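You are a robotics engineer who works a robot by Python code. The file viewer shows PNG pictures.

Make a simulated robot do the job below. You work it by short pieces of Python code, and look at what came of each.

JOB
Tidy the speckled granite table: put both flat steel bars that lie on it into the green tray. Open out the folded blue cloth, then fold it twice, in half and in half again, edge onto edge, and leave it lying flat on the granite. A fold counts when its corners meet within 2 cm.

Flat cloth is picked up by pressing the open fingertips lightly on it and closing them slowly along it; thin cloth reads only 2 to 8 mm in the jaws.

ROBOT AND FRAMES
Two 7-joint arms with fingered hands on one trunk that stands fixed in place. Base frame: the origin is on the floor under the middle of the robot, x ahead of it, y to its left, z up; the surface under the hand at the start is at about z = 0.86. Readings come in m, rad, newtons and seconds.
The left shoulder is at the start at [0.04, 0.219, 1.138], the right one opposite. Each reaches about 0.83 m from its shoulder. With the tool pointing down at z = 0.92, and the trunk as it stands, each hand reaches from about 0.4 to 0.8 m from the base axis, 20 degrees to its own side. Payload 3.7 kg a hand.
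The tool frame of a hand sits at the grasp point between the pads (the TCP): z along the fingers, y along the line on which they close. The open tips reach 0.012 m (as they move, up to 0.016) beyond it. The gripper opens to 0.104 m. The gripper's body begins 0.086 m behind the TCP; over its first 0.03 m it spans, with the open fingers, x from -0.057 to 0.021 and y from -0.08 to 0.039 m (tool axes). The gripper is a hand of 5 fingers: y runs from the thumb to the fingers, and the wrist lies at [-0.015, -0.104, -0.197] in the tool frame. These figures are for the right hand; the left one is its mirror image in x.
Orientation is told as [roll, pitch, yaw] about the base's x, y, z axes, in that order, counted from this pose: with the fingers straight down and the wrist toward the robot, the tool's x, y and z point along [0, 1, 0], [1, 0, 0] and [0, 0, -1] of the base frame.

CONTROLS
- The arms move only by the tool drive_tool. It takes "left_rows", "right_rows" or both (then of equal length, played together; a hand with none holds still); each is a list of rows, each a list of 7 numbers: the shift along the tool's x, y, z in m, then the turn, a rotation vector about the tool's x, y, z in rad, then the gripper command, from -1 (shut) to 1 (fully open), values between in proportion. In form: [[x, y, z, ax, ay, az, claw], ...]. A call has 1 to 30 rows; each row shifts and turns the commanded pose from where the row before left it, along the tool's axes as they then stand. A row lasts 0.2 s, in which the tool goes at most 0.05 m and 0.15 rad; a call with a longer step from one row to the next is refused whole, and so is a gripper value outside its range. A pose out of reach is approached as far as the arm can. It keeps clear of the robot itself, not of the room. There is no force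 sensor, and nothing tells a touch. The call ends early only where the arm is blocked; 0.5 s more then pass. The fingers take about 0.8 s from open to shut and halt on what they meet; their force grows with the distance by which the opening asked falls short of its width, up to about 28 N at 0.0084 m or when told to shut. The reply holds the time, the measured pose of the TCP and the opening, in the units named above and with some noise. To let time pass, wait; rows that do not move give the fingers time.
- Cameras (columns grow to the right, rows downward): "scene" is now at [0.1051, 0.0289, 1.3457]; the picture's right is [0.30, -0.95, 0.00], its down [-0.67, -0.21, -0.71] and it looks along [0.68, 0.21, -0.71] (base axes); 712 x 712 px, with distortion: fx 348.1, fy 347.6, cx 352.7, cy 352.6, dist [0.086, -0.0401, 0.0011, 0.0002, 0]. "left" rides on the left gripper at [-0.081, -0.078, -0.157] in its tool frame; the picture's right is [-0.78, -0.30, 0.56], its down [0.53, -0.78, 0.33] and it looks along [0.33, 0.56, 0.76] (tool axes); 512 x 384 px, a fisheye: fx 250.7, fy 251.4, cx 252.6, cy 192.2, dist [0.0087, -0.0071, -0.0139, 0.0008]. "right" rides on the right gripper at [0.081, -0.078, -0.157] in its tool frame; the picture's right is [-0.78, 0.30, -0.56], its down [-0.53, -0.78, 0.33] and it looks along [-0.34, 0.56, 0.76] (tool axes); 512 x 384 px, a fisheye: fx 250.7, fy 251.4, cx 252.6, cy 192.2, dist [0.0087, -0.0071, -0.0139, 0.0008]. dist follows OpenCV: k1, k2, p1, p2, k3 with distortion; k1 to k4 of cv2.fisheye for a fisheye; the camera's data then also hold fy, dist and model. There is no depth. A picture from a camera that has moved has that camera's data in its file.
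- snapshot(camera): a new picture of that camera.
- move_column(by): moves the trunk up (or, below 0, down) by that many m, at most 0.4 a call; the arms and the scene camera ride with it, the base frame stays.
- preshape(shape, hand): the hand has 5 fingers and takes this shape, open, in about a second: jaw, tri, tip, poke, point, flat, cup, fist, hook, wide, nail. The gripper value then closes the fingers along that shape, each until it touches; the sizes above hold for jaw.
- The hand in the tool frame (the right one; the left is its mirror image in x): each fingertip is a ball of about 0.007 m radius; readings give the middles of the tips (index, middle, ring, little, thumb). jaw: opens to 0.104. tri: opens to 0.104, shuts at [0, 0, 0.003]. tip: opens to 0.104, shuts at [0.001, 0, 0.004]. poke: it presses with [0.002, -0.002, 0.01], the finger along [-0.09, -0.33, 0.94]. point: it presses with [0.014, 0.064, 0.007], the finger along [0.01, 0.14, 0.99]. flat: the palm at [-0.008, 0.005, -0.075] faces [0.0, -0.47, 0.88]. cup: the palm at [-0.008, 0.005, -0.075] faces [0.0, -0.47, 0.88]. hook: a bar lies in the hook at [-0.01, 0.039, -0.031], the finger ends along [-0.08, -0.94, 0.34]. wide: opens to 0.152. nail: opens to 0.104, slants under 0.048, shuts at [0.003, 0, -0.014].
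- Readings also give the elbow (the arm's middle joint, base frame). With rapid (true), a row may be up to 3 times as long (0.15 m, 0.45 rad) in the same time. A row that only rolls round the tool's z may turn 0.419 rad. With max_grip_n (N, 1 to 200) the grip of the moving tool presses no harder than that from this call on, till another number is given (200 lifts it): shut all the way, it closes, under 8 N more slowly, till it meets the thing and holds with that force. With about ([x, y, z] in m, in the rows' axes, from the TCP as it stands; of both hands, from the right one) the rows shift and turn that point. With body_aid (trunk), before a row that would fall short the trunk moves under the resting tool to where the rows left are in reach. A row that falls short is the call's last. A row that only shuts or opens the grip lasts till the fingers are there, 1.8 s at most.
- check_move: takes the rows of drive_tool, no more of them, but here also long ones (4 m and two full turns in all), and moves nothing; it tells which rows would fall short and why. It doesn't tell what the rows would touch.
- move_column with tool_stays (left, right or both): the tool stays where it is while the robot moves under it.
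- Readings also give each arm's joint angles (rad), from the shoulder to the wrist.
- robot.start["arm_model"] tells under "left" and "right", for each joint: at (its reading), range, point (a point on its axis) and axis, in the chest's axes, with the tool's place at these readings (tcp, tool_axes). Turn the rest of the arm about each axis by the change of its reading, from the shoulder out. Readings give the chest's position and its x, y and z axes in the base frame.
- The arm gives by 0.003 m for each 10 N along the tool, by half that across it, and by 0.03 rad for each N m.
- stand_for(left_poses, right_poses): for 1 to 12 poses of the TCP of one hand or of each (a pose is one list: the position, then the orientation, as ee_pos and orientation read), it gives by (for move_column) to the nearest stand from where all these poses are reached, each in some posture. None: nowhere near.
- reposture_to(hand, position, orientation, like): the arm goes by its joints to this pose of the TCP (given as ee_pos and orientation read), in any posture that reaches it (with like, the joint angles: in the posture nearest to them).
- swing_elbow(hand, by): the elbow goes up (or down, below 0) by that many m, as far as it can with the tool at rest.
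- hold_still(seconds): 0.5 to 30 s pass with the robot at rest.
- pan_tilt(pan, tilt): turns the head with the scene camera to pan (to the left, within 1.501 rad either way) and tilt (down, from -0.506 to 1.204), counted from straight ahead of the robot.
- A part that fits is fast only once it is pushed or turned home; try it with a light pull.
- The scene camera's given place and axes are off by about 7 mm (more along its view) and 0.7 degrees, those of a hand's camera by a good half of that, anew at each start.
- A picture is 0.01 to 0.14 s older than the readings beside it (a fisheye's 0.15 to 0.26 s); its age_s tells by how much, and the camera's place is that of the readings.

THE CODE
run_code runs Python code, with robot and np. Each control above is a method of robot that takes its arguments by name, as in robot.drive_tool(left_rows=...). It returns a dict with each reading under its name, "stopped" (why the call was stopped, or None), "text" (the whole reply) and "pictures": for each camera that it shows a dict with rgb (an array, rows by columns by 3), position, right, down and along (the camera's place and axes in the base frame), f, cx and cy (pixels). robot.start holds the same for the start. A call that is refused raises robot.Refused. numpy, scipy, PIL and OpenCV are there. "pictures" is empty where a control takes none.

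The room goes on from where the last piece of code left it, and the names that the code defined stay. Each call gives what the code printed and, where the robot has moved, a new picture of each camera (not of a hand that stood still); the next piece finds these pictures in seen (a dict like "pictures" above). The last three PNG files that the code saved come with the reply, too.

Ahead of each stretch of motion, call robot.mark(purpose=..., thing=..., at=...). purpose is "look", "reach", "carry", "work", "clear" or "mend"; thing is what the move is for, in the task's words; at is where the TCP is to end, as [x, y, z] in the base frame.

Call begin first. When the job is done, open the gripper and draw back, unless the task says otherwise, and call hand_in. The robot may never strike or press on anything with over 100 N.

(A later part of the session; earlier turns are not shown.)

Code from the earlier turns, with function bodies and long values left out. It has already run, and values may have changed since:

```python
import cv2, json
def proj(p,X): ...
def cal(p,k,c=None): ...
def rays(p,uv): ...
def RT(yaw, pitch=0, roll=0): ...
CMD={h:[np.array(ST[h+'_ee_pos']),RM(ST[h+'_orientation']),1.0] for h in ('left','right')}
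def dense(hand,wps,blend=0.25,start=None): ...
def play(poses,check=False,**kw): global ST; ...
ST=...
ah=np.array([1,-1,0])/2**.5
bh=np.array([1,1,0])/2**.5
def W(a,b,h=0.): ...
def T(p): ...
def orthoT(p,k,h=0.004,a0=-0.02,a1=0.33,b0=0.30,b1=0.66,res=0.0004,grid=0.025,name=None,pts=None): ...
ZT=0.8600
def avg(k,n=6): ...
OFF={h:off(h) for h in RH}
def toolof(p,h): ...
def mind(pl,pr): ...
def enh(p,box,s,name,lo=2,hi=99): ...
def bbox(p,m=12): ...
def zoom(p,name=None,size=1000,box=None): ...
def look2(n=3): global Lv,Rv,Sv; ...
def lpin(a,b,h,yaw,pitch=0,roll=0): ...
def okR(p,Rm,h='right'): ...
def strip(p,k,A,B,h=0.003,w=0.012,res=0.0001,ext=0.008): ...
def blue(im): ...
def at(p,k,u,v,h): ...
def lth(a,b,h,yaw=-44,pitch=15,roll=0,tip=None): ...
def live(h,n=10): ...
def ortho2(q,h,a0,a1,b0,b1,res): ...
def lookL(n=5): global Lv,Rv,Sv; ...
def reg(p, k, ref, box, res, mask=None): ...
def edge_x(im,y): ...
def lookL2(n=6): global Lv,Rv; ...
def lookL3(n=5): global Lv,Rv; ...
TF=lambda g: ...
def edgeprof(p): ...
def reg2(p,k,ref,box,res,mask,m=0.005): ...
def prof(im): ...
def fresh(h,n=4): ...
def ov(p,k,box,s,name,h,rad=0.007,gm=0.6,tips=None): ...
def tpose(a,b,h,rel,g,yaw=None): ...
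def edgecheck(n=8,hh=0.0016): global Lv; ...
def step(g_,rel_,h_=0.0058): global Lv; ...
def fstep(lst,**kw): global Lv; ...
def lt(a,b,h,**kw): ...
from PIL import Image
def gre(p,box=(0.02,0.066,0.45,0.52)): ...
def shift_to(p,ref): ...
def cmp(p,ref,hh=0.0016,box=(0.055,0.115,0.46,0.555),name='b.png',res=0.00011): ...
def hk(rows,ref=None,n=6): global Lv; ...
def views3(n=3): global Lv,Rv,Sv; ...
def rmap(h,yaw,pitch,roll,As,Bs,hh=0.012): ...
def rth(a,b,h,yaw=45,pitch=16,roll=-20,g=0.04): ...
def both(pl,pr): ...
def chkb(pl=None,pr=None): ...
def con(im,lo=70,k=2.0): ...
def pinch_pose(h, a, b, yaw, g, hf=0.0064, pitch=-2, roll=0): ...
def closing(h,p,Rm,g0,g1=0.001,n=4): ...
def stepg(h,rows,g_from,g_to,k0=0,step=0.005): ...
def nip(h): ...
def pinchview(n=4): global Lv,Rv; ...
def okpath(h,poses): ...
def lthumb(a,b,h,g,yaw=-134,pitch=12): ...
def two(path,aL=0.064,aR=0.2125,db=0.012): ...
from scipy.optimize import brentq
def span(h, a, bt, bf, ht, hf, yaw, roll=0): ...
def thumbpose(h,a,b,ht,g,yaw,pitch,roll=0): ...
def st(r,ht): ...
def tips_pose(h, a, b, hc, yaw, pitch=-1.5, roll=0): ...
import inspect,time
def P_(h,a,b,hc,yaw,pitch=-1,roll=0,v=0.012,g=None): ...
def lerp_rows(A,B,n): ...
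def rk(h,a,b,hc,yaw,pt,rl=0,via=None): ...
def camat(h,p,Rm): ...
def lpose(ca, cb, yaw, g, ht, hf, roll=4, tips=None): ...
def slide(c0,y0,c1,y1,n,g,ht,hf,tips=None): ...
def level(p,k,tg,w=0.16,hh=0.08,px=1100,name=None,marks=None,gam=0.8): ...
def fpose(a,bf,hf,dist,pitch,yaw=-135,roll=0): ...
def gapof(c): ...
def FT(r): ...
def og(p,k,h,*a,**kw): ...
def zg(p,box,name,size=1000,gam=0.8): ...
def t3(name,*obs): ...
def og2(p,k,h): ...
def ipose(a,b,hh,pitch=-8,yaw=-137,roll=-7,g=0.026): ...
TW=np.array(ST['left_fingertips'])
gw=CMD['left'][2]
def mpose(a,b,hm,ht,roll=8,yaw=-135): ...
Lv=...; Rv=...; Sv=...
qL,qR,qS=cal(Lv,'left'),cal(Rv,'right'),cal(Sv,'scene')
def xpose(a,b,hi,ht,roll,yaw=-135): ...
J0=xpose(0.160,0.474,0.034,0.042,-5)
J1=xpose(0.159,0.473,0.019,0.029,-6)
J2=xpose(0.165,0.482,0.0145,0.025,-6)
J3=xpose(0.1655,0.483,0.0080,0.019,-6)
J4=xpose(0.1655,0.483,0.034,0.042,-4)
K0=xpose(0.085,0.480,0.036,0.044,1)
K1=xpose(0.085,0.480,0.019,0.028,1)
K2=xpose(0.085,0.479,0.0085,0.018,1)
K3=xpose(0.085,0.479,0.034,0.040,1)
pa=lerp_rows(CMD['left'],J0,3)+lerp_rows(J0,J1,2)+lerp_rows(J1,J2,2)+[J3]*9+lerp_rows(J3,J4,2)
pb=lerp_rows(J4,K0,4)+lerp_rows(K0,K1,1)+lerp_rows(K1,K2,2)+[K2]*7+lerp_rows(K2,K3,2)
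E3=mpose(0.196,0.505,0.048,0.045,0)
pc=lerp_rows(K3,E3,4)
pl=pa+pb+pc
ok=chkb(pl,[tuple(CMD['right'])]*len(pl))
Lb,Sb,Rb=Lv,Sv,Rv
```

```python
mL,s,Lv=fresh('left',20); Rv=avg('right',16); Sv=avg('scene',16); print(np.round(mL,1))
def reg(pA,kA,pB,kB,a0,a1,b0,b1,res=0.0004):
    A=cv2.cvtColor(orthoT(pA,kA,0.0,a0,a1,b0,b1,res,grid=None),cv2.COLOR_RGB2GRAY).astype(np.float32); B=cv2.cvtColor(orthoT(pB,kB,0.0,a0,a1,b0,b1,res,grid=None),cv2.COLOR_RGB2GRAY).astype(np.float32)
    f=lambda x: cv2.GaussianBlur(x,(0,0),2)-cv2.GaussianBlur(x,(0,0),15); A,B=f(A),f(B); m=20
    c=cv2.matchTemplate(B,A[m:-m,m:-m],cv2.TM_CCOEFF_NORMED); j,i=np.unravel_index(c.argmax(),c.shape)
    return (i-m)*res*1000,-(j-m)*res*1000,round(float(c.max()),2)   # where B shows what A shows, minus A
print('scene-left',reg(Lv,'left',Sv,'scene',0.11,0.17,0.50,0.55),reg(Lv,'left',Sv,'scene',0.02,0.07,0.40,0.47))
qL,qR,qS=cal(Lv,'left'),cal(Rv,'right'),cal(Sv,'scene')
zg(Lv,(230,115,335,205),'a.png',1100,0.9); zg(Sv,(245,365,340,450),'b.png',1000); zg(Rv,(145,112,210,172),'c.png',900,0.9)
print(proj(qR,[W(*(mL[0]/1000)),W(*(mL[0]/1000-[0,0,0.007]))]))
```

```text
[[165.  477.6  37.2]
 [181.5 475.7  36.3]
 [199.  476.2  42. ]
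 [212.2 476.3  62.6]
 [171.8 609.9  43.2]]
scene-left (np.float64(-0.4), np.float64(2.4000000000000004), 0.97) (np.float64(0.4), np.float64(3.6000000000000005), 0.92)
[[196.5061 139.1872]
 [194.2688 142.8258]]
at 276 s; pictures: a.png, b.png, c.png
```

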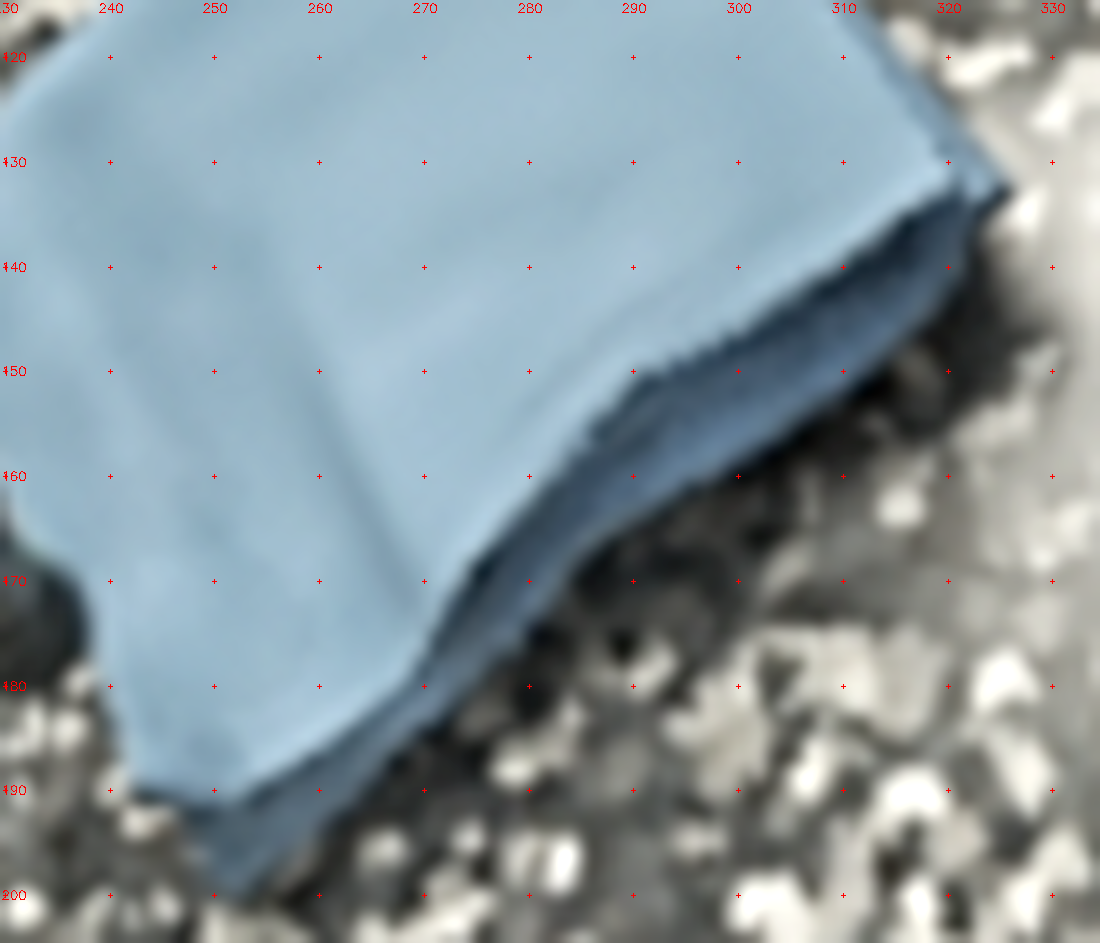

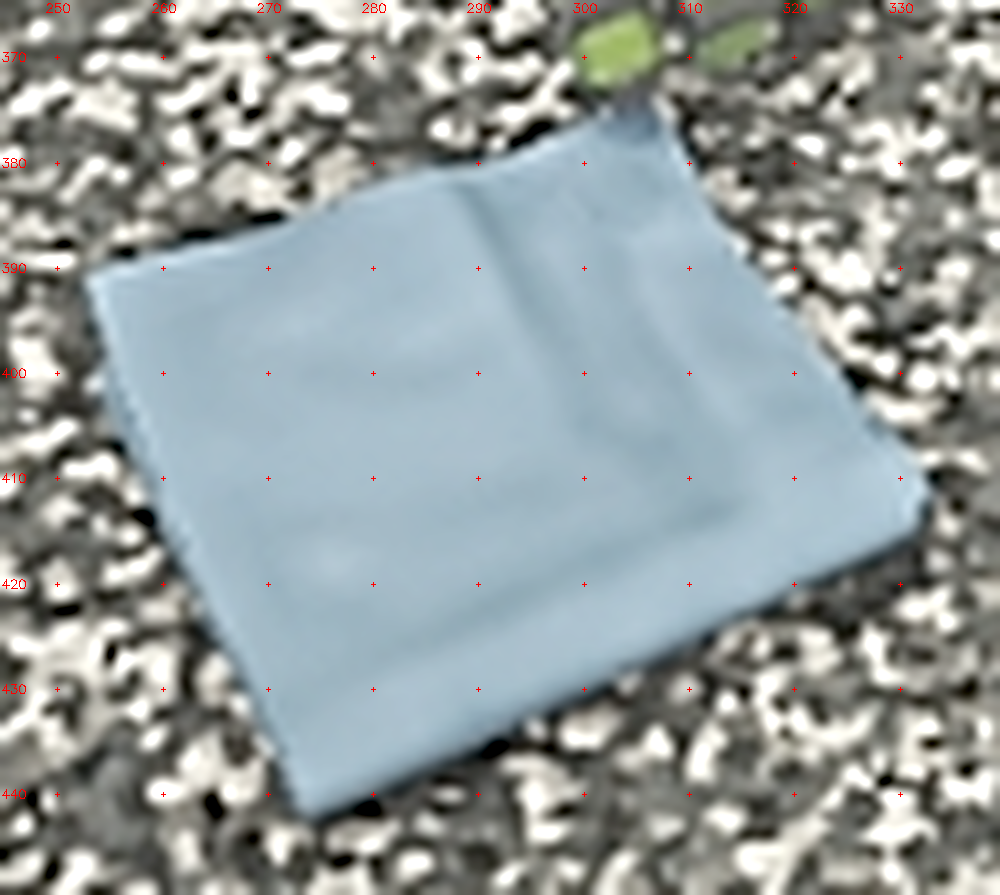

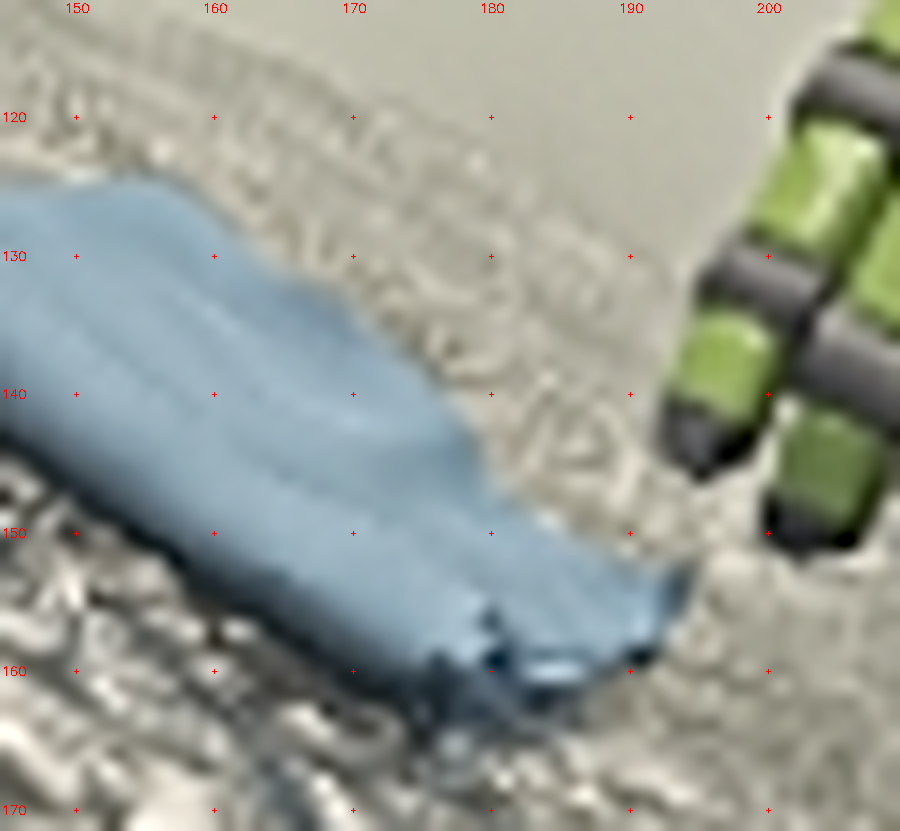

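```python
qS2=dict(qS); qS2['position']=np.array(qS['position'])-0.0028*bh
t3('V LS',(qL,(247,189.5)),(qS2,(306,374.5)))
t3('V LR',(qL,(247,189.5)),(qR,(194,152)))
t3('V SR',(qS2,(306,374.5)),(qR,(194,152)))
t3('NR LR',(qL,(251.5,200.5)),(qR,(191.5,158.7)))
t3('topclosed LS',(qL,(321,132)),(qS2,(252.8,390.5)))
t3('topclosed LR',(qL,(321,132)),(qR,(155.5,124.3)))
t3('lowclosed LS',(qL,(325.5,132.5)),(qS2,(253.3,401)))
def onh(q,uv,h):
    d=rays(q,np.array(uv,float))[0]; c=np.array(q['position']); return np.round(T(c+d*(ZT+h-c[2])/d[2])*1000,1)
print('lowclosed',onh(qL,(325.5,132.5),0.002),'NR',onh(qL,(251.5,200.5),0.003))
print('near corners',onh(qS2,(273.5,442),0.005),onh(qS2,(330.5,415.5),0.005))
print(np.round(np.array(ST['left_fingertips'])*1000,1).tolist())
level(Lv,'left',W(0.165,0.485,0.008),0.05,0.04,name='a.png',px=900,gam=0.7); level(Rv,'right',W(0.165,0.48,0.010),0.06,0.04,name='b.png',px=900,marks=[(0.168,0.487,0.0),(0.168,0.487,0.01),(0.168,0.487,0.02)]);
```

```text
V LS [169.6 483.3  12.9] [[-1.5, 1.0], [-0.8, 0.7]]
V LR [168.5 485.5  15.5] [[-1.6, 1.5], [-1.2, -0.3]]
V SR [171.2 481.5  16.5] [[0.2, -0.3], [-0.4, -0.0]]
NR LR [172.  490.5   3.5] [[0.3, -0.3], [0.2, 0.1]]
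topclosed LS [ 79.6 487.3  18.4] [[-0.4, 0.3], [-0.3, 0.1]]
topclosed LR [ 80.  488.1  18.7] [[-0.5, 1.1], [-0.4, -0.4]]
lowclosed LS [ 75.9 479.3   2.4] [[0.5, -0.4], [0.4, -0.1]]
lowclosed [ 76.6 479.    2. ] NR [172.8 490.2   3. ]
near corners [ 80.7 389.2   5. ] [175.5 392.3   5. ]
[[-5.9, 65.6, -2.6], [10.5, 67.5, -0.6], [28.4, 66.6, -5.0], [43.0, 65.7, -24.6], [0.1, -66.8, -3.1]]
at 276 s; pictures: a.png, b.png
```

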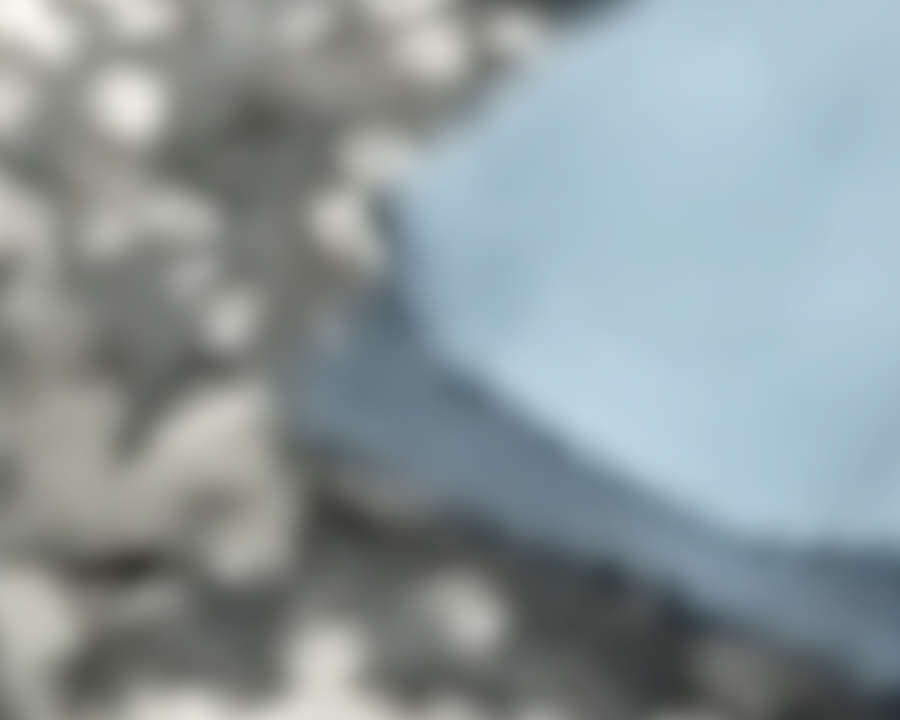

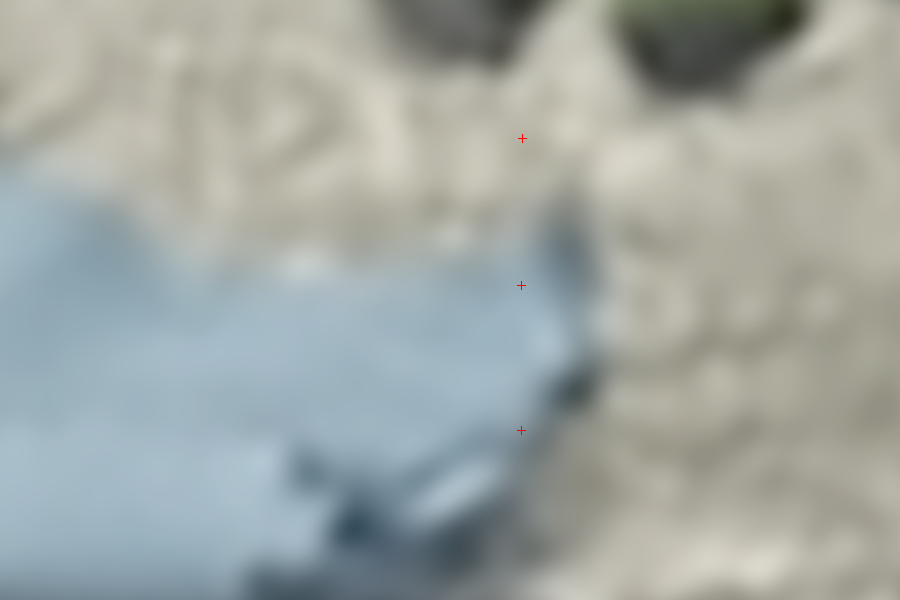

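```python
TW=np.array(ST['left_fingertips'])
Q0=xpose(0.089,0.508,0.036,0.042,1,-129); Q1=xpose(0.089,0.504,0.0108,0.017,1,-129); Q2=xpose(0.088,0.495,0.0108,0.017,1,-129); Q3=xpose(0.085,0.4845,0.0108,0.017,1,-129)
wl=[(CMD['left'][0]+0.02*bh+np.array([0,0,0.003]),None,None,0.02),Q0+(0.025,),Q1+(0.012,)]
n,f=dense('left',wl); pl=f(n)+[Q2]+lerp_rows(Q2,Q3,3); ok=chkb(pl,[tuple(CMD['right'])]*len(pl)); print(len(pl),ok)
for Pq in pl: print(np.round([T(Pq[0]+OFF['left']+Pq[1]@t)*1000 for t in TW[[0,1,2,4]]]).tolist())
Lb,Sb,Rb=Lv,Sv,Rv
```

```text
12 True
[[165.0, 488.0, 39.0], [182.0, 486.0, 38.0], [199.0, 487.0, 43.0], [171.0, 620.0, 43.0]]
[[156.0, 499.0, 40.0], [172.0, 497.0, 38.0], [190.0, 498.0, 44.0], [160.0, 631.0, 44.0]]
[[136.0, 502.0, 39.0], [153.0, 501.0, 37.0], [170.0, 503.0, 42.0], [137.0, 635.0, 44.0]]
[[115.0, 505.0, 37.0], [131.0, 504.0, 36.0], [149.0, 506.0, 40.0], [112.0, 637.0, 43.0]]
[[96.0, 507.0, 35.0], [113.0, 507.0, 33.0], [130.0, 509.0, 37.0], [90.0, 639.0, 41.0]]
[[89.0, 507.0, 27.0], [106.0, 506.0, 25.0], [124.0, 509.0, 29.0], [82.0, 639.0, 33.0]]
[[89.0, 505.0, 17.0], [105.0, 505.0, 14.0], [123.0, 507.0, 18.0], [81.0, 637.0, 23.0]]
[[89.0, 504.0, 11.0], [105.0, 504.0, 8.0], [123.0, 507.0, 13.0], [81.0, 636.0, 17.0]]
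[[88.0, 495.0, 11.0], [104.0, 495.0, 8.0], [122.0, 498.0, 13.0], [80.0, 627.0, 17.0]]
[[87.0, 491.0, 11.0], [103.0, 491.0, 8.0], [121.0, 494.0, 13.0], [79.0, 624.0, 17.0]]
[[86.0, 488.0, 11.0], [102.0, 488.0, 8.0], [120.0, 491.0, 13.0], [78.0, 620.0, 17.0]]
[[85.0, 484.0, 11.0], [101.0, 484.0, 8.0], [119.0, 487.0, 13.0], [77.0, 617.0, 17.0]]
at 276 s; pictures: scene
```

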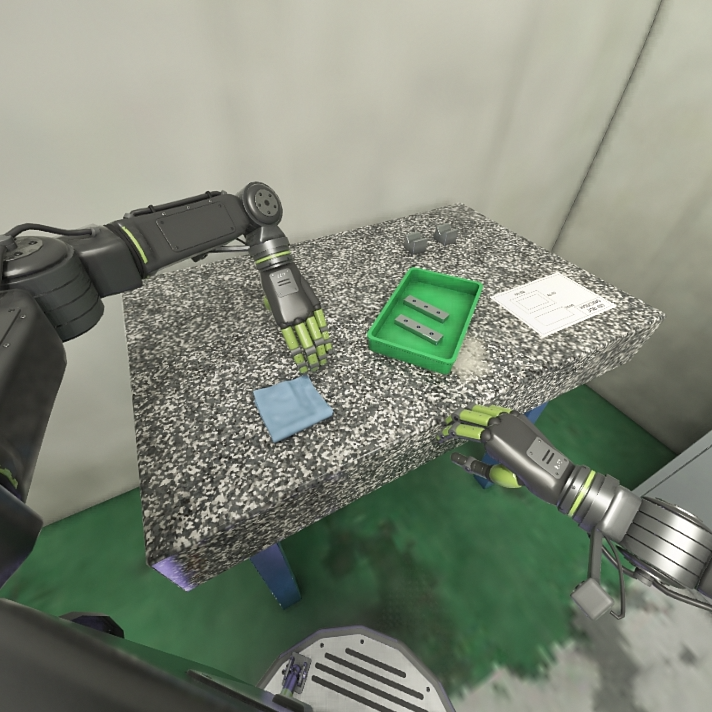

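```python
dz=np.array([0,0,0.001]); pl=[(p+dz,Rm,g) for p,Rm,g in pl]
robot.mark(purpose='work',thing='blue cloth: square the top edge with the lower one',at=[float(v) for v in pl[-1][0]])
play({'left':pl})
U1=xpose(0.087,0.499,0.014,0.020,1,-129); U2=xpose(0.11,0.508,0.046,0.048,1,-131); U3=xpose(0.172,0.503,0.050,0.048,0,-135)
n,f=dense('left',[U1+(0.01,),U2+(0.02,),U3+(0.025,)]); pl=f(n); ok=chkb(pl,[tuple(CMD['right'])]*len(pl)); print(n,ok)
if ok:
    robot.mark(purpose='clear',thing='blue cloth',at=[float(v) for v in U3[0]])
    play({'left':pl})
    mL,s,Lv=fresh('left',20); Rv=avg('right',14); Sv=avg('scene',14)
    zg(Lv,(235,100,340,190),'a.png',1100,0.9); zg(Sv,(245,365,340,450),'b.png',1000); zg(Rv,(110,108,205,172),'c.png',1100,0.9)
```

```text
left pos [0.4477, 0.3295, 0.8718] err mm [0.  0.9 0.6] rot [ 0.003 -0.    -0.003] gap 0.1213 q [1.497, 0.949, -1.649, 1.279, 2.121, -1.66, -1.934] elbow [0.2415, 0.4681, 1.1148]
stopped None clock 278.2 chest [0.0017, 0.0011, 1.1335]
8 True
left pos [0.5265, 0.2758, 0.9053] err mm [-0.4  0.8 -0.1] rot [0.004 0.001 0.001] gap 0.1213 q [1.524, 0.557, -1.587, 0.726, 2.128, -1.887, -2.114] elbow [0.3168, 0.3692, 1.1183]
stopped None clock 280.4 chest [0.0022, -0.0, 1.1328]
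at 280 s; pictures: scene, left, a.png, b.png, c.png
```

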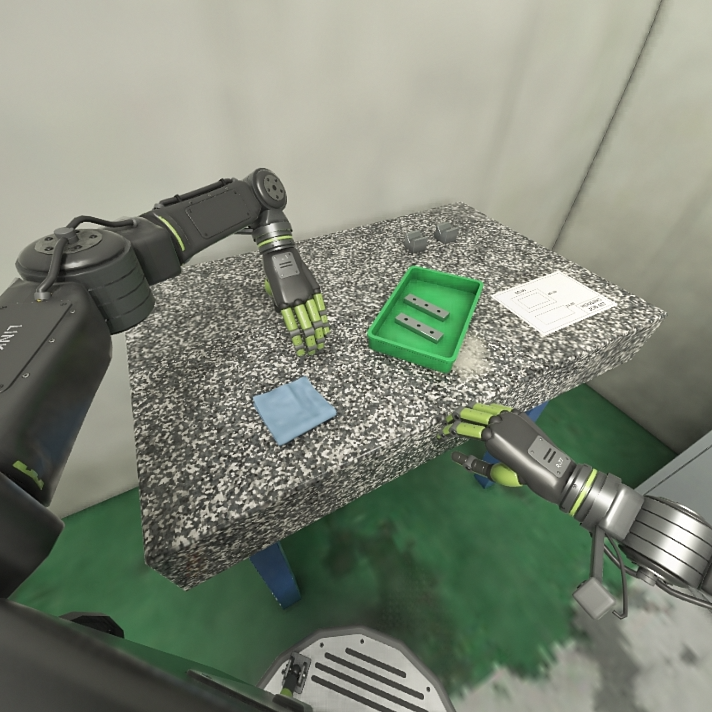

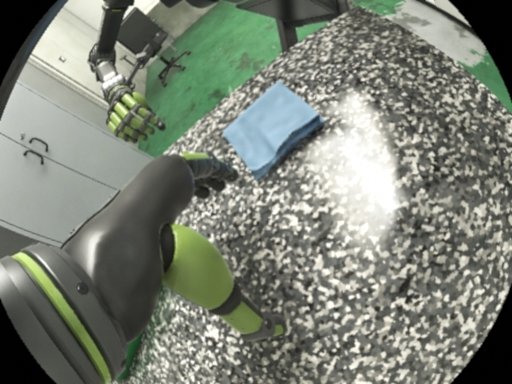

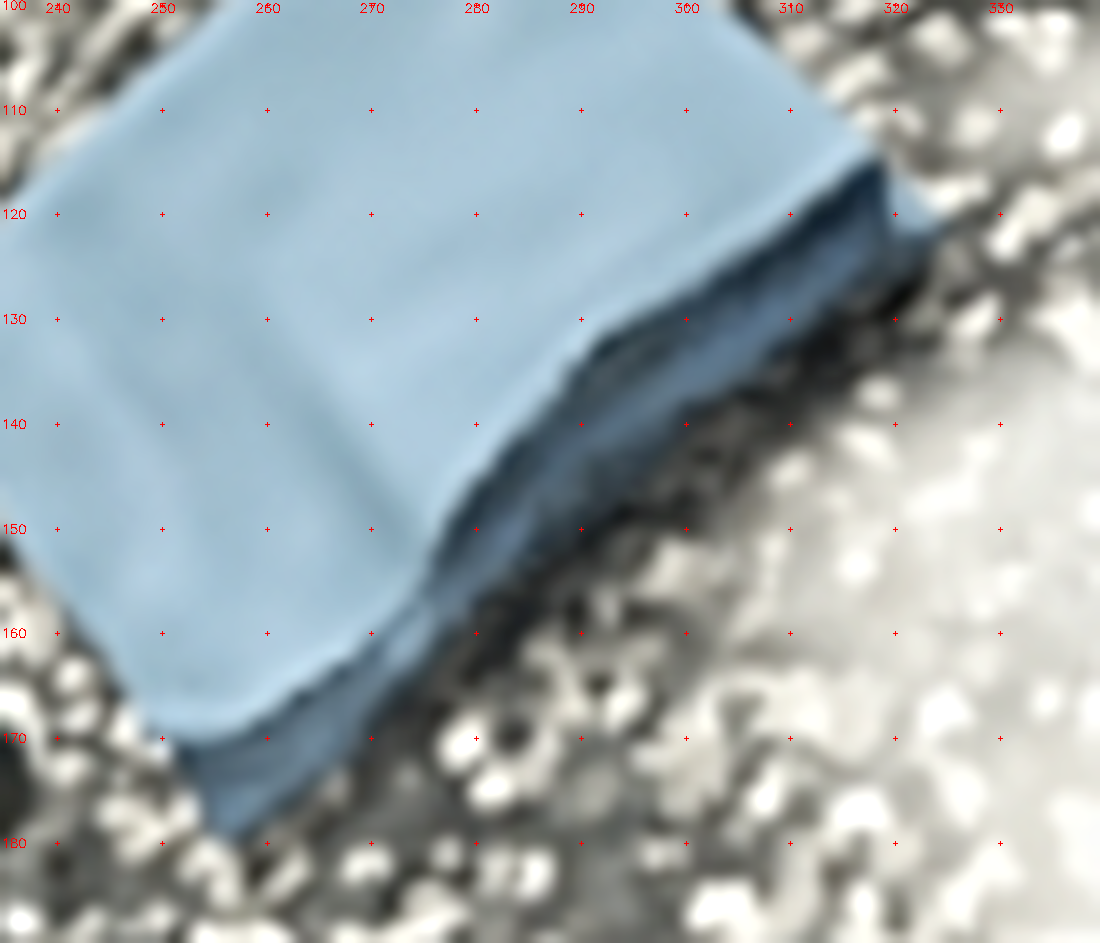

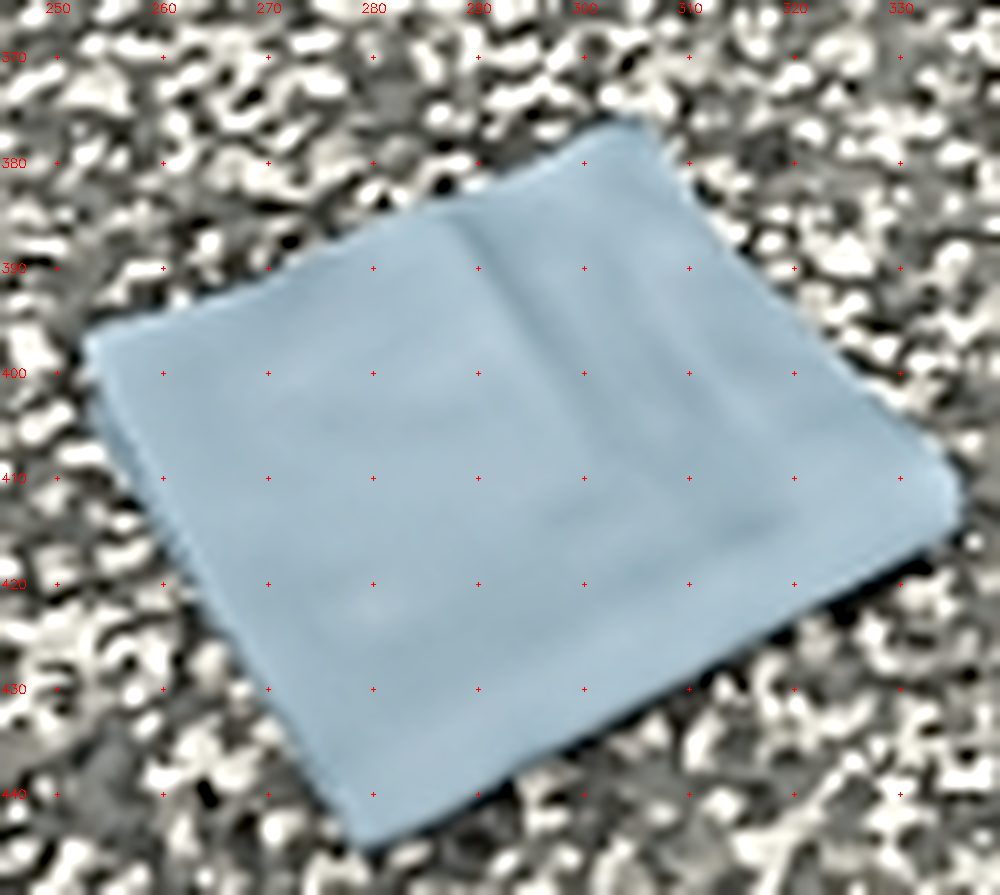

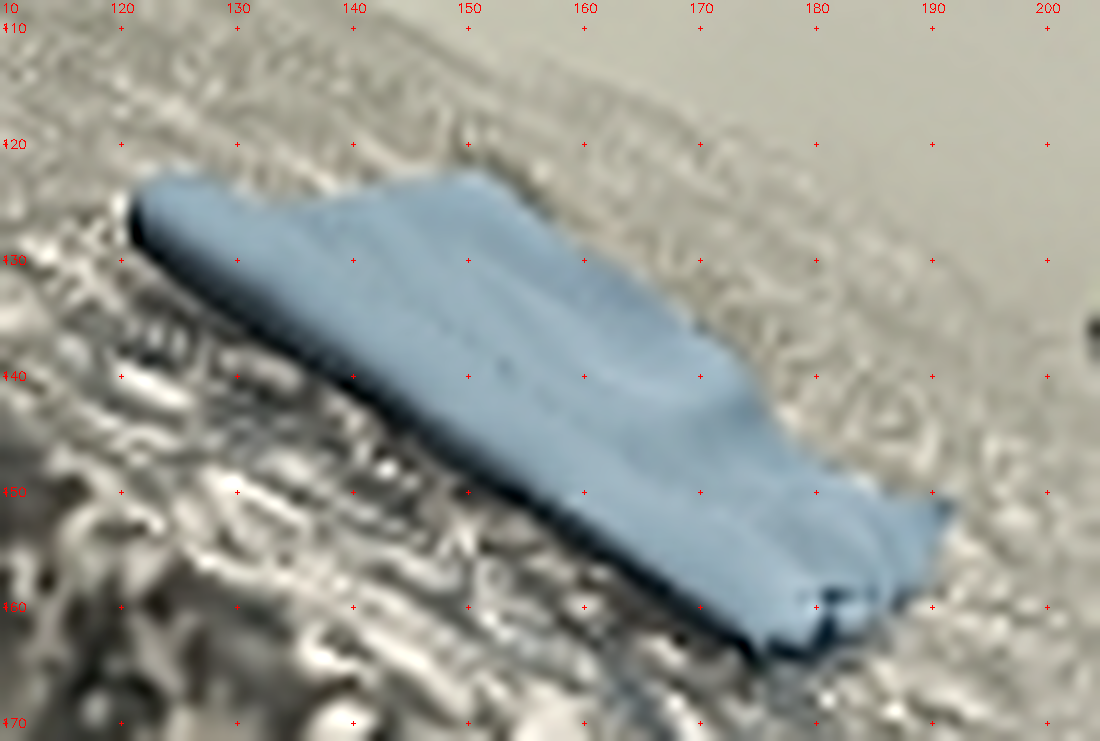

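```python
qL,qR,qS=cal(Lv,'left'),cal(Rv,'right'),cal(Sv,'scene')
r1=reg(Lv,'left',Sv,'scene',0.11,0.17,0.50,0.55); r2=reg(Lv,'left',Sv,'scene',0.02,0.07,0.40,0.47); print(r1,r2)
qS2=dict(qS); qS2['position']=np.array(qS['position'])-(r1[1]+r2[1])/2000*bh-(r1[0]+r2[0])/2000*ah
t3('V LS',(qL,(251,169.5)),(qS2,(304.5,375.5)))
t3('V LR',(qL,(251,169.5)),(qR,(191.5,151)))
t3('V SR',(qS2,(304.5,375.5)),(qR,(191.5,151)))
t3('topclosed LS',(qL,(318,114)),(qS2,(252.3,396.5)))
t3('topclosed LR',(qL,(318,114)),(qR,(150.5,122.5)))
t3('lowclosed LS',(qL,(324.5,121)),(qS2,(252.8,404.5)))
print('lowclosed',onh(qL,(324.5,121),0.002),'NR',onh(qL,(256,180),0.003))
print('near corners',onh(qS2,(279,445),0.005),onh(qS2,(336,414),0.005))
level(Lv,'left',W(0.125,0.465,0.008),0.14,0.085,name='a.png',gam=0.7)
orthoT(Sv,'scene',0.006,0.04,0.22,0.30,0.53,0.0003,name='b.png')
st=robot.start['pictures']['scene']['rgb']
Image.fromarray(np.vstack([cv2.resize(st[190:470,200:680],None,fx=2,fy=2,interpolation=cv2.INTER_CUBIC),cv2.resize(Sv['rgb'][190:470,200:680],None,fx=2,fy=2,interpolation=cv2.INTER_CUBIC)])).save('c.png')
```

```text
(np.float64(0.8), np.float64(1.6), 0.97) (np.float64(0.4), np.float64(0.8), 0.93)
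V LS [165.1 479.3  15.1] [[-1.0, 0.5], [-0.6, 0.4]]
V LR [165.4 480.4  15.7] [[-1.2, 1.2], [-1.0, -0.4]]
V SR [166.8 479.6  15.8] [[0.3, -0.3], [-0.4, -0.0]]
topclosed LS [ 75.2 474.1  18.4] [[-0.0, 0.0], [-0.0, 0.0]]
topclosed LR [ 76.  474.9  18.6] [[-0.3, 0.9], [-0.3, -0.4]]
lowclosed LS [ 72.5 471.9   1.6] [[0.4, -0.3], [0.3, -0.1]]
lowclosed [ 73.1 472.2   2. ] NR [167.7 485.1   3. ]
near corners [ 85.5 380.    5. ] [182.9 390.1   5. ]
at 280 s; pictures: a.png, b.png, c.png
```

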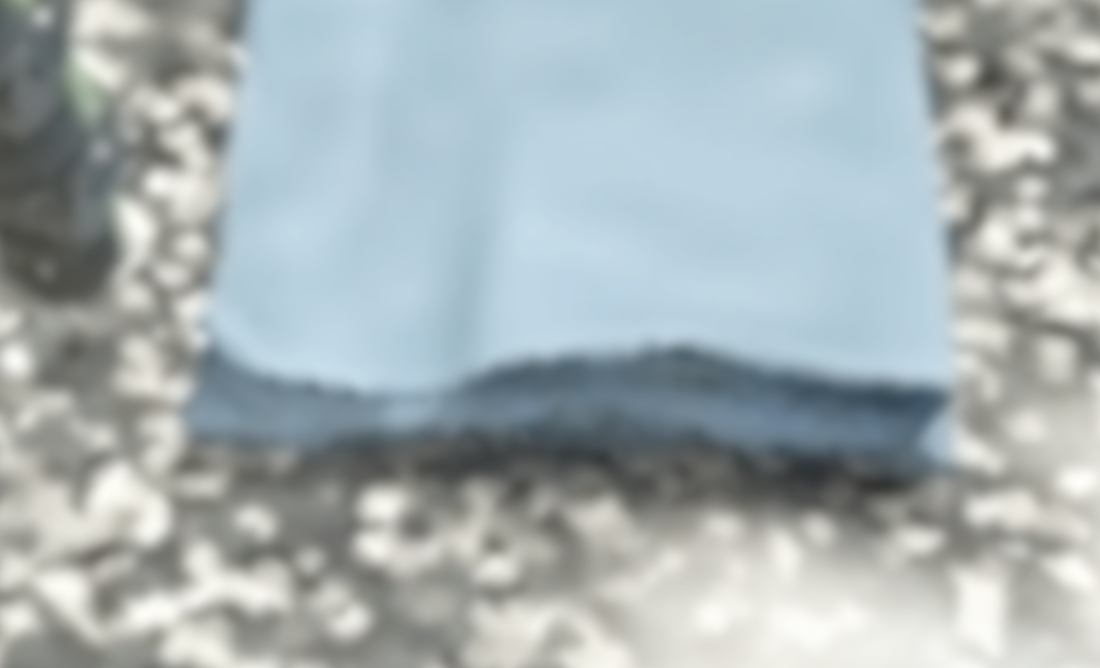

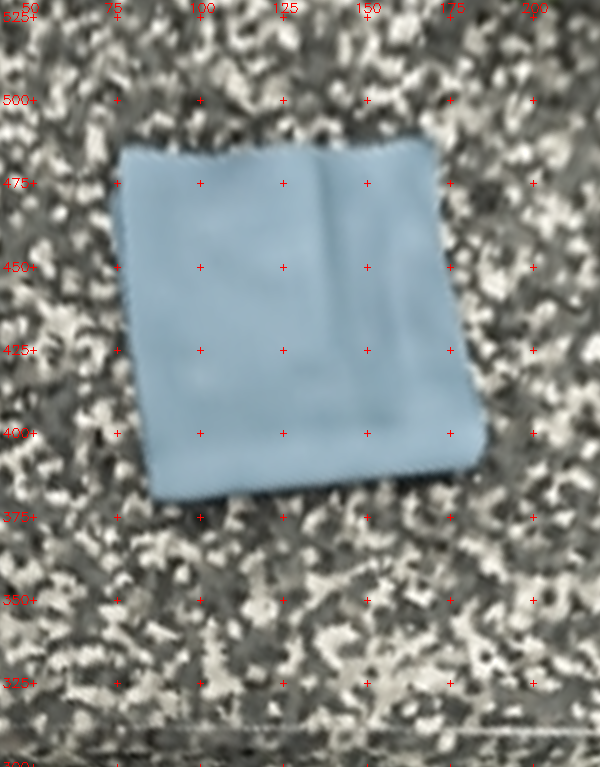

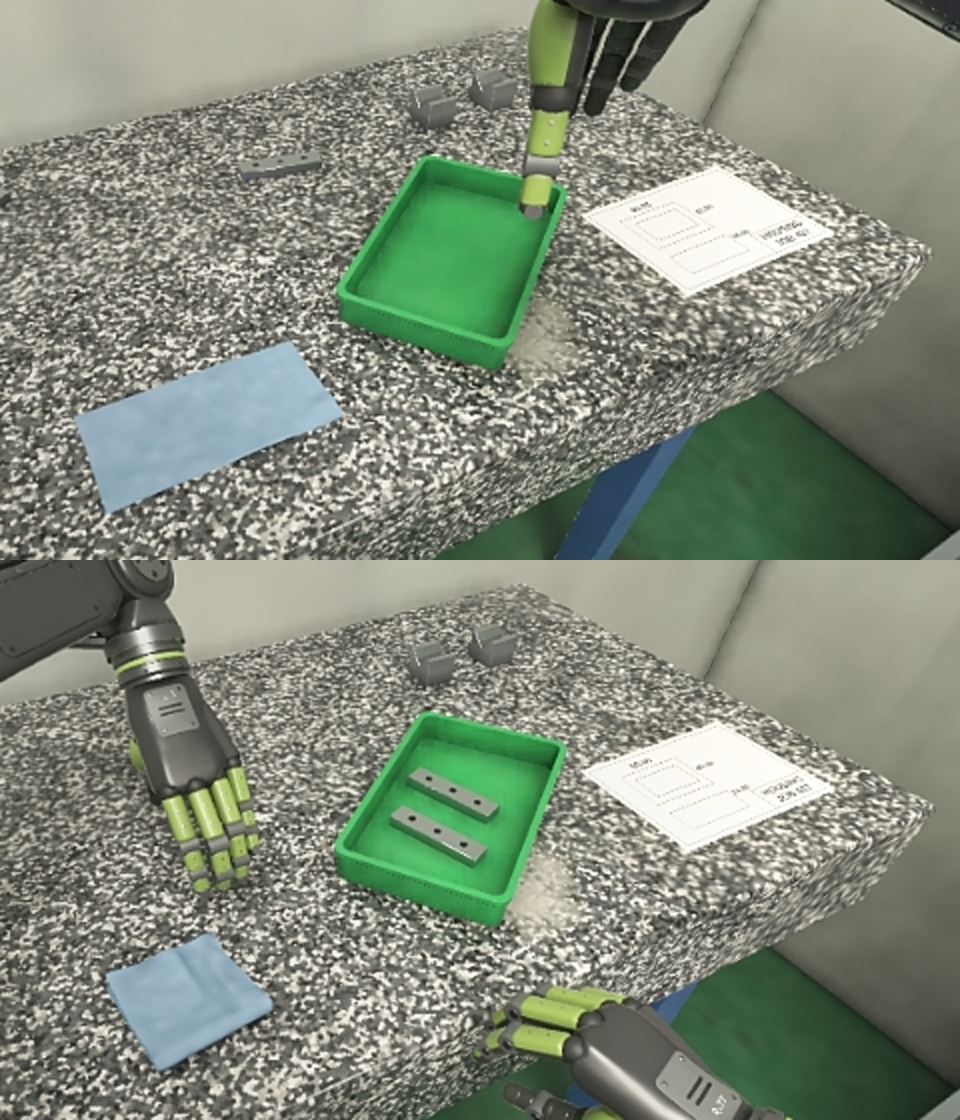

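```python
def edge_profile(Lp,Sp,qL,qS):
    def top(q,h,thr):
        As=np.arange(0.07,0.175,0.005); out=[]
        for a in As:
            Bs=np.arange(0.44,0.52,0.0003); X=np.array([W(a,b,h) for b in Bs]); uv=proj(q,X).astype(np.float32)
            c=cv2.remap(q['rgb'],uv[:,0][None],uv[:,1][None],cv2.INTER_LINEAR)[0].astype(float)
            ref=c[:15].mean(0); good=((c[:,2]-c[:,0])>0.5*(ref[2]-ref[0]))&(c.sum(1)>thr*ref.sum()); k=np.argmin(good) if not good.all() else len(Bs)-1
            out.append(Bs[k])
        return As,np.array(out)
    hs=np.arange(0.0,0.03,0.001); D=np.array([top(qL,h,0.72)[1]-top(qS,h,0.6)[1] for h in hs]); As=top(qL,0,0.7)[0]
    return [(int(round(a*1000)),round(float(np.interp(0,np.maximum.accumulate(D[:,i]),hs))*1000,1)) for i,a in enumerate(As)]
print(edge_profile(Lv,Sv,qL,qS2))
level(Rv,'right',W(0.13,0.44,0.012),0.17,0.06,name='a.png',marks=[(0.076,0.474,0.02),(0.11,0.475,0.02),(0.13,0.477,0.02),(0.087,0.387,0.015),(0.18,0.397,0.015)]);
```

```text
[(70, 29.0), (75, 0.0), (80, 18.3), (85, 18.0), (90, 17.3), (95, 17.5), (100, 17.5), (105, 18.2), (110, 17.8), (115, 17.3), (120, 16.7), (125, 16.2), (130, 14.7), (135, 11.9), (140, 7.5), (145, 10.2), (150, 10.4), (155, 11.2), (160, 12.8), (165, 14.3), (170, 9.6)]
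at 280 s; pictures: a.png
```

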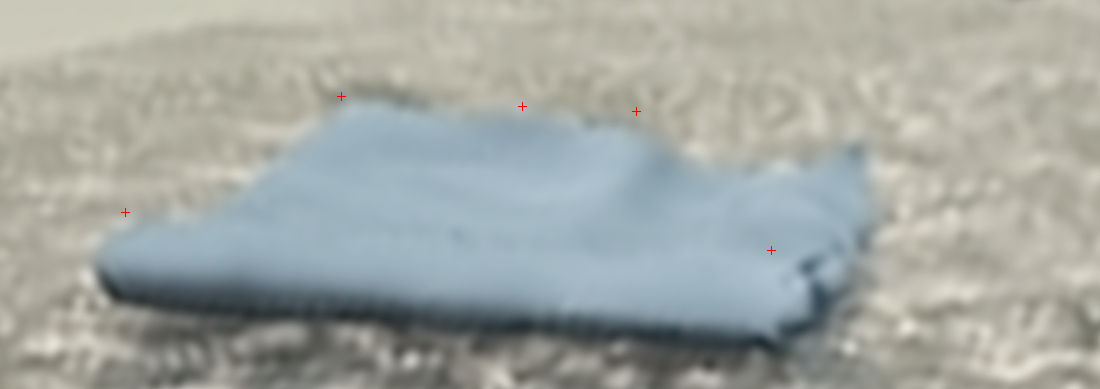

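```python
TW=np.array(ST['left_fingertips']); print(np.round(TW*1000,1).tolist())
Z0=mpose(0.104,0.467,0.034,0.042,3,-129); Z1=mpose(0.104,0.466,0.020,0.029,3,-129); Z2=mpose(0.104,0.465,0.0085,0.018,3,-129); Z3=mpose(0.104,0.465,0.045,0.050,3,-129)
n,f=dense('left',[Z0+(0.025,),Z1+(0.012,)]); pl=f(n)+lerp_rows(Z1,Z2,2)+[Z2]*6+lerp_rows(Z2,Z3,3)
ok=chkb(pl,[tuple(CMD['right'])]*len(pl)); print(len(pl),ok)
for Pq in pl[:n]+[Z2]: print(np.round([T(Pq[0]+OFF['left']+Pq[1]@t)*1000 for t in TW[[0,1,2,4]]]).tolist())
Lb,Sb,Rb=Lv,Sv,Rv
if ok:
    robot.mark(purpose='work',thing='blue cloth: press it flat',at=[float(v) for v in Z2[0]])
    play({'left':pl})
    mL,s,Lv=fresh('left',12); Rv=avg('right',12); Sv=avg('scene',10)
    mk=[(0.076,0.474,0.02),(0.11,0.475,0.02),(0.13,0.477,0.02)]
    Image.fromarray(np.vstack([level(Rb,'right',W(0.13,0.44,0.015),0.17,0.06,marks=mk),level(Rv,'right',W(0.13,0.44,0.015),0.17,0.06,marks=mk)])).save('a.png')
    level(Lv,'left',W(0.11,0.46,0.008),0.13,0.085,name='b.png',gam=0.7)
```

```text
[[-5.9, 65.6, -2.6], [10.5, 67.5, -0.6], [28.4, 66.6, -5.0], [43.0, 65.7, -24.6], [0.1, -66.8, -3.1]]
18 True
[[163.0, 499.0, 49.0], [179.0, 497.0, 47.0], [197.0, 498.0, 51.0], [167.0, 632.0, 47.0]]
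[[145.0, 492.0, 46.0], [162.0, 490.0, 44.0], [180.0, 492.0, 48.0], [147.0, 624.0, 46.0]]
[[127.0, 484.0, 43.0], [143.0, 483.0, 41.0], [161.0, 485.0, 44.0], [126.0, 616.0, 45.0]]
[[109.0, 476.0, 40.0], [125.0, 475.0, 37.0], [143.0, 478.0, 41.0], [104.0, 608.0, 43.0]]
[[93.0, 469.0, 36.0], [109.0, 469.0, 33.0], [127.0, 472.0, 37.0], [86.0, 602.0, 41.0]]
[[88.0, 467.0, 28.0], [104.0, 466.0, 25.0], [122.0, 469.0, 29.0], [80.0, 599.0, 34.0]]
[[88.0, 466.0, 23.0], [104.0, 466.0, 20.0], [122.0, 469.0, 23.0], [80.0, 598.0, 29.0]]
[[88.0, 465.0, 11.0], [104.0, 465.0, 8.0], [122.0, 468.0, 12.0], [80.0, 597.0, 18.0]]
left pos [0.4361, 0.314, 0.9059] err mm [0.4 0.9 0.8] rot [ 0.007 -0.001 -0.003] gap 0.1211 q [1.532, 0.955, -1.616, 1.342, 2.15, -1.717, -1.826] elbow [0.2387, 0.4671, 1.1264]
stopped None clock 284.4 chest [0.0017, -0.0001, 1.1362]
at 284 s; pictures: scene, left, a.png, b.png
```

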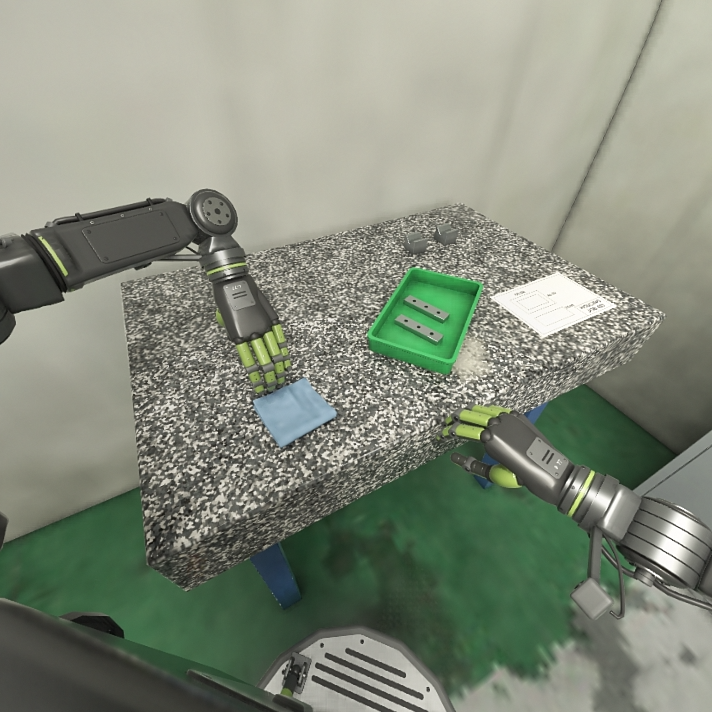

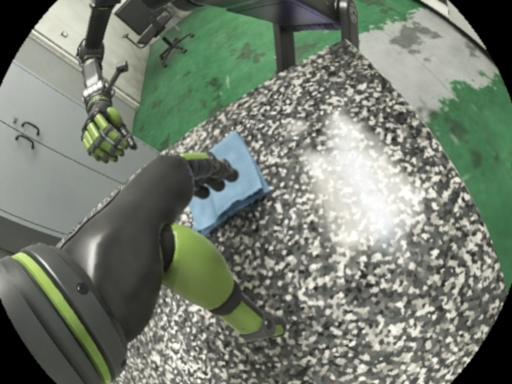

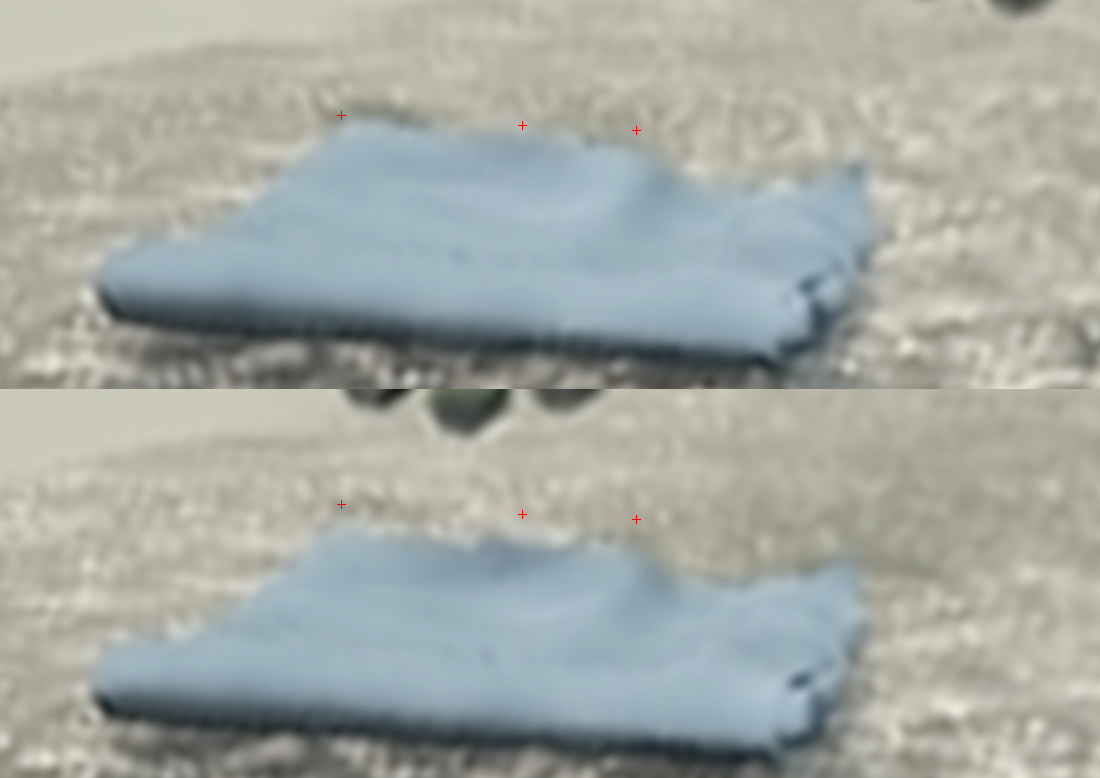

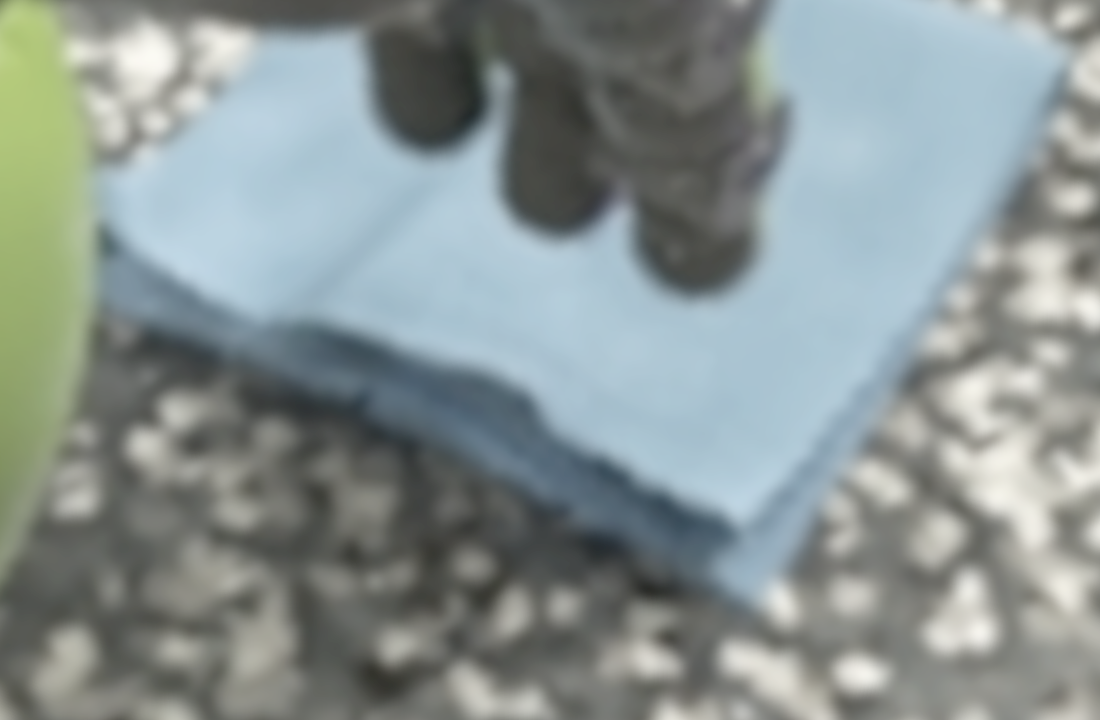

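```python
F1=mpose(0.115,0.50,0.09,0.093,2,-128); F2=mpose(0.13,0.53,0.16,0.162,0,-125)
wl=[F1+(0.025,),F2+(0.03,)]
wr=[(tips_pose('right',0.32,0.23,0.10,56,40,-4)+(1.0,0.02))]
nl,fl=dense('left',wl); nr,fr=dense('right',wr); n=max(nl,nr); pl,pr=fl(n),fr(n); ok=chkb(pl,pr); print(n,ok,mind(pl,pr))
if ok:
    robot.mark(purpose='clear',thing='blue cloth',at=[float(v) for v in F2[0]])
    play({'left':pl,'right':pr})
    mL,s,Lv=fresh('left',20); Rv=avg('right',12); Sv=avg('scene',14)
    qL,qR,qS=cal(Lv,'left'),cal(Rv,'right'),cal(Sv,'scene')
    print(proj(qL,[W(0.165,0.48,0.015),W(0.075,0.473,0.01)]).round(),proj(qR,[W(0.165,0.48,0.015),W(0.075,0.473,0.01)]).round())
    level(Lv,'left',W(0.125,0.44,0.008),0.15,0.13,name='a.png',gam=0.8,px=900); zg(Sv,(245,365,345,455),'b.png',1000); level(Rv,'right',W(0.13,0.44,0.01),0.17,0.09,name='c.png')
```

```text
6 True 0.3333028926656091
left pos [0.4964, 0.3433, 1.0192] err mm [0.5 0.3 0.9] rot [ 0.005  0.002 -0.004] gap 0.1211 q [1.733, 0.775, -1.578, 0.866, 2.203, -2.005, -1.908] elbow [0.2784, 0.426, 1.1709]
right pos [0.3883, -0.0661, 0.9611] err mm [0.7 0.1 0.4] rot [0.005 0.004 0.003] gap 0.1002 q [1.056, 1.215, -1.372, 2.347, -2.452, 0.166, -2.513] elbow [0.156, -0.5101, 1.0755]
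stopped None clock 286.1 chest [0.0026, -0.0001, 1.1339]
[[259. 200.]
 [312. 173.]] [[162. 165.]
 [123. 141.]]
at 286 s; pictures: scene, right, left, a.png, b.png, c.png
```

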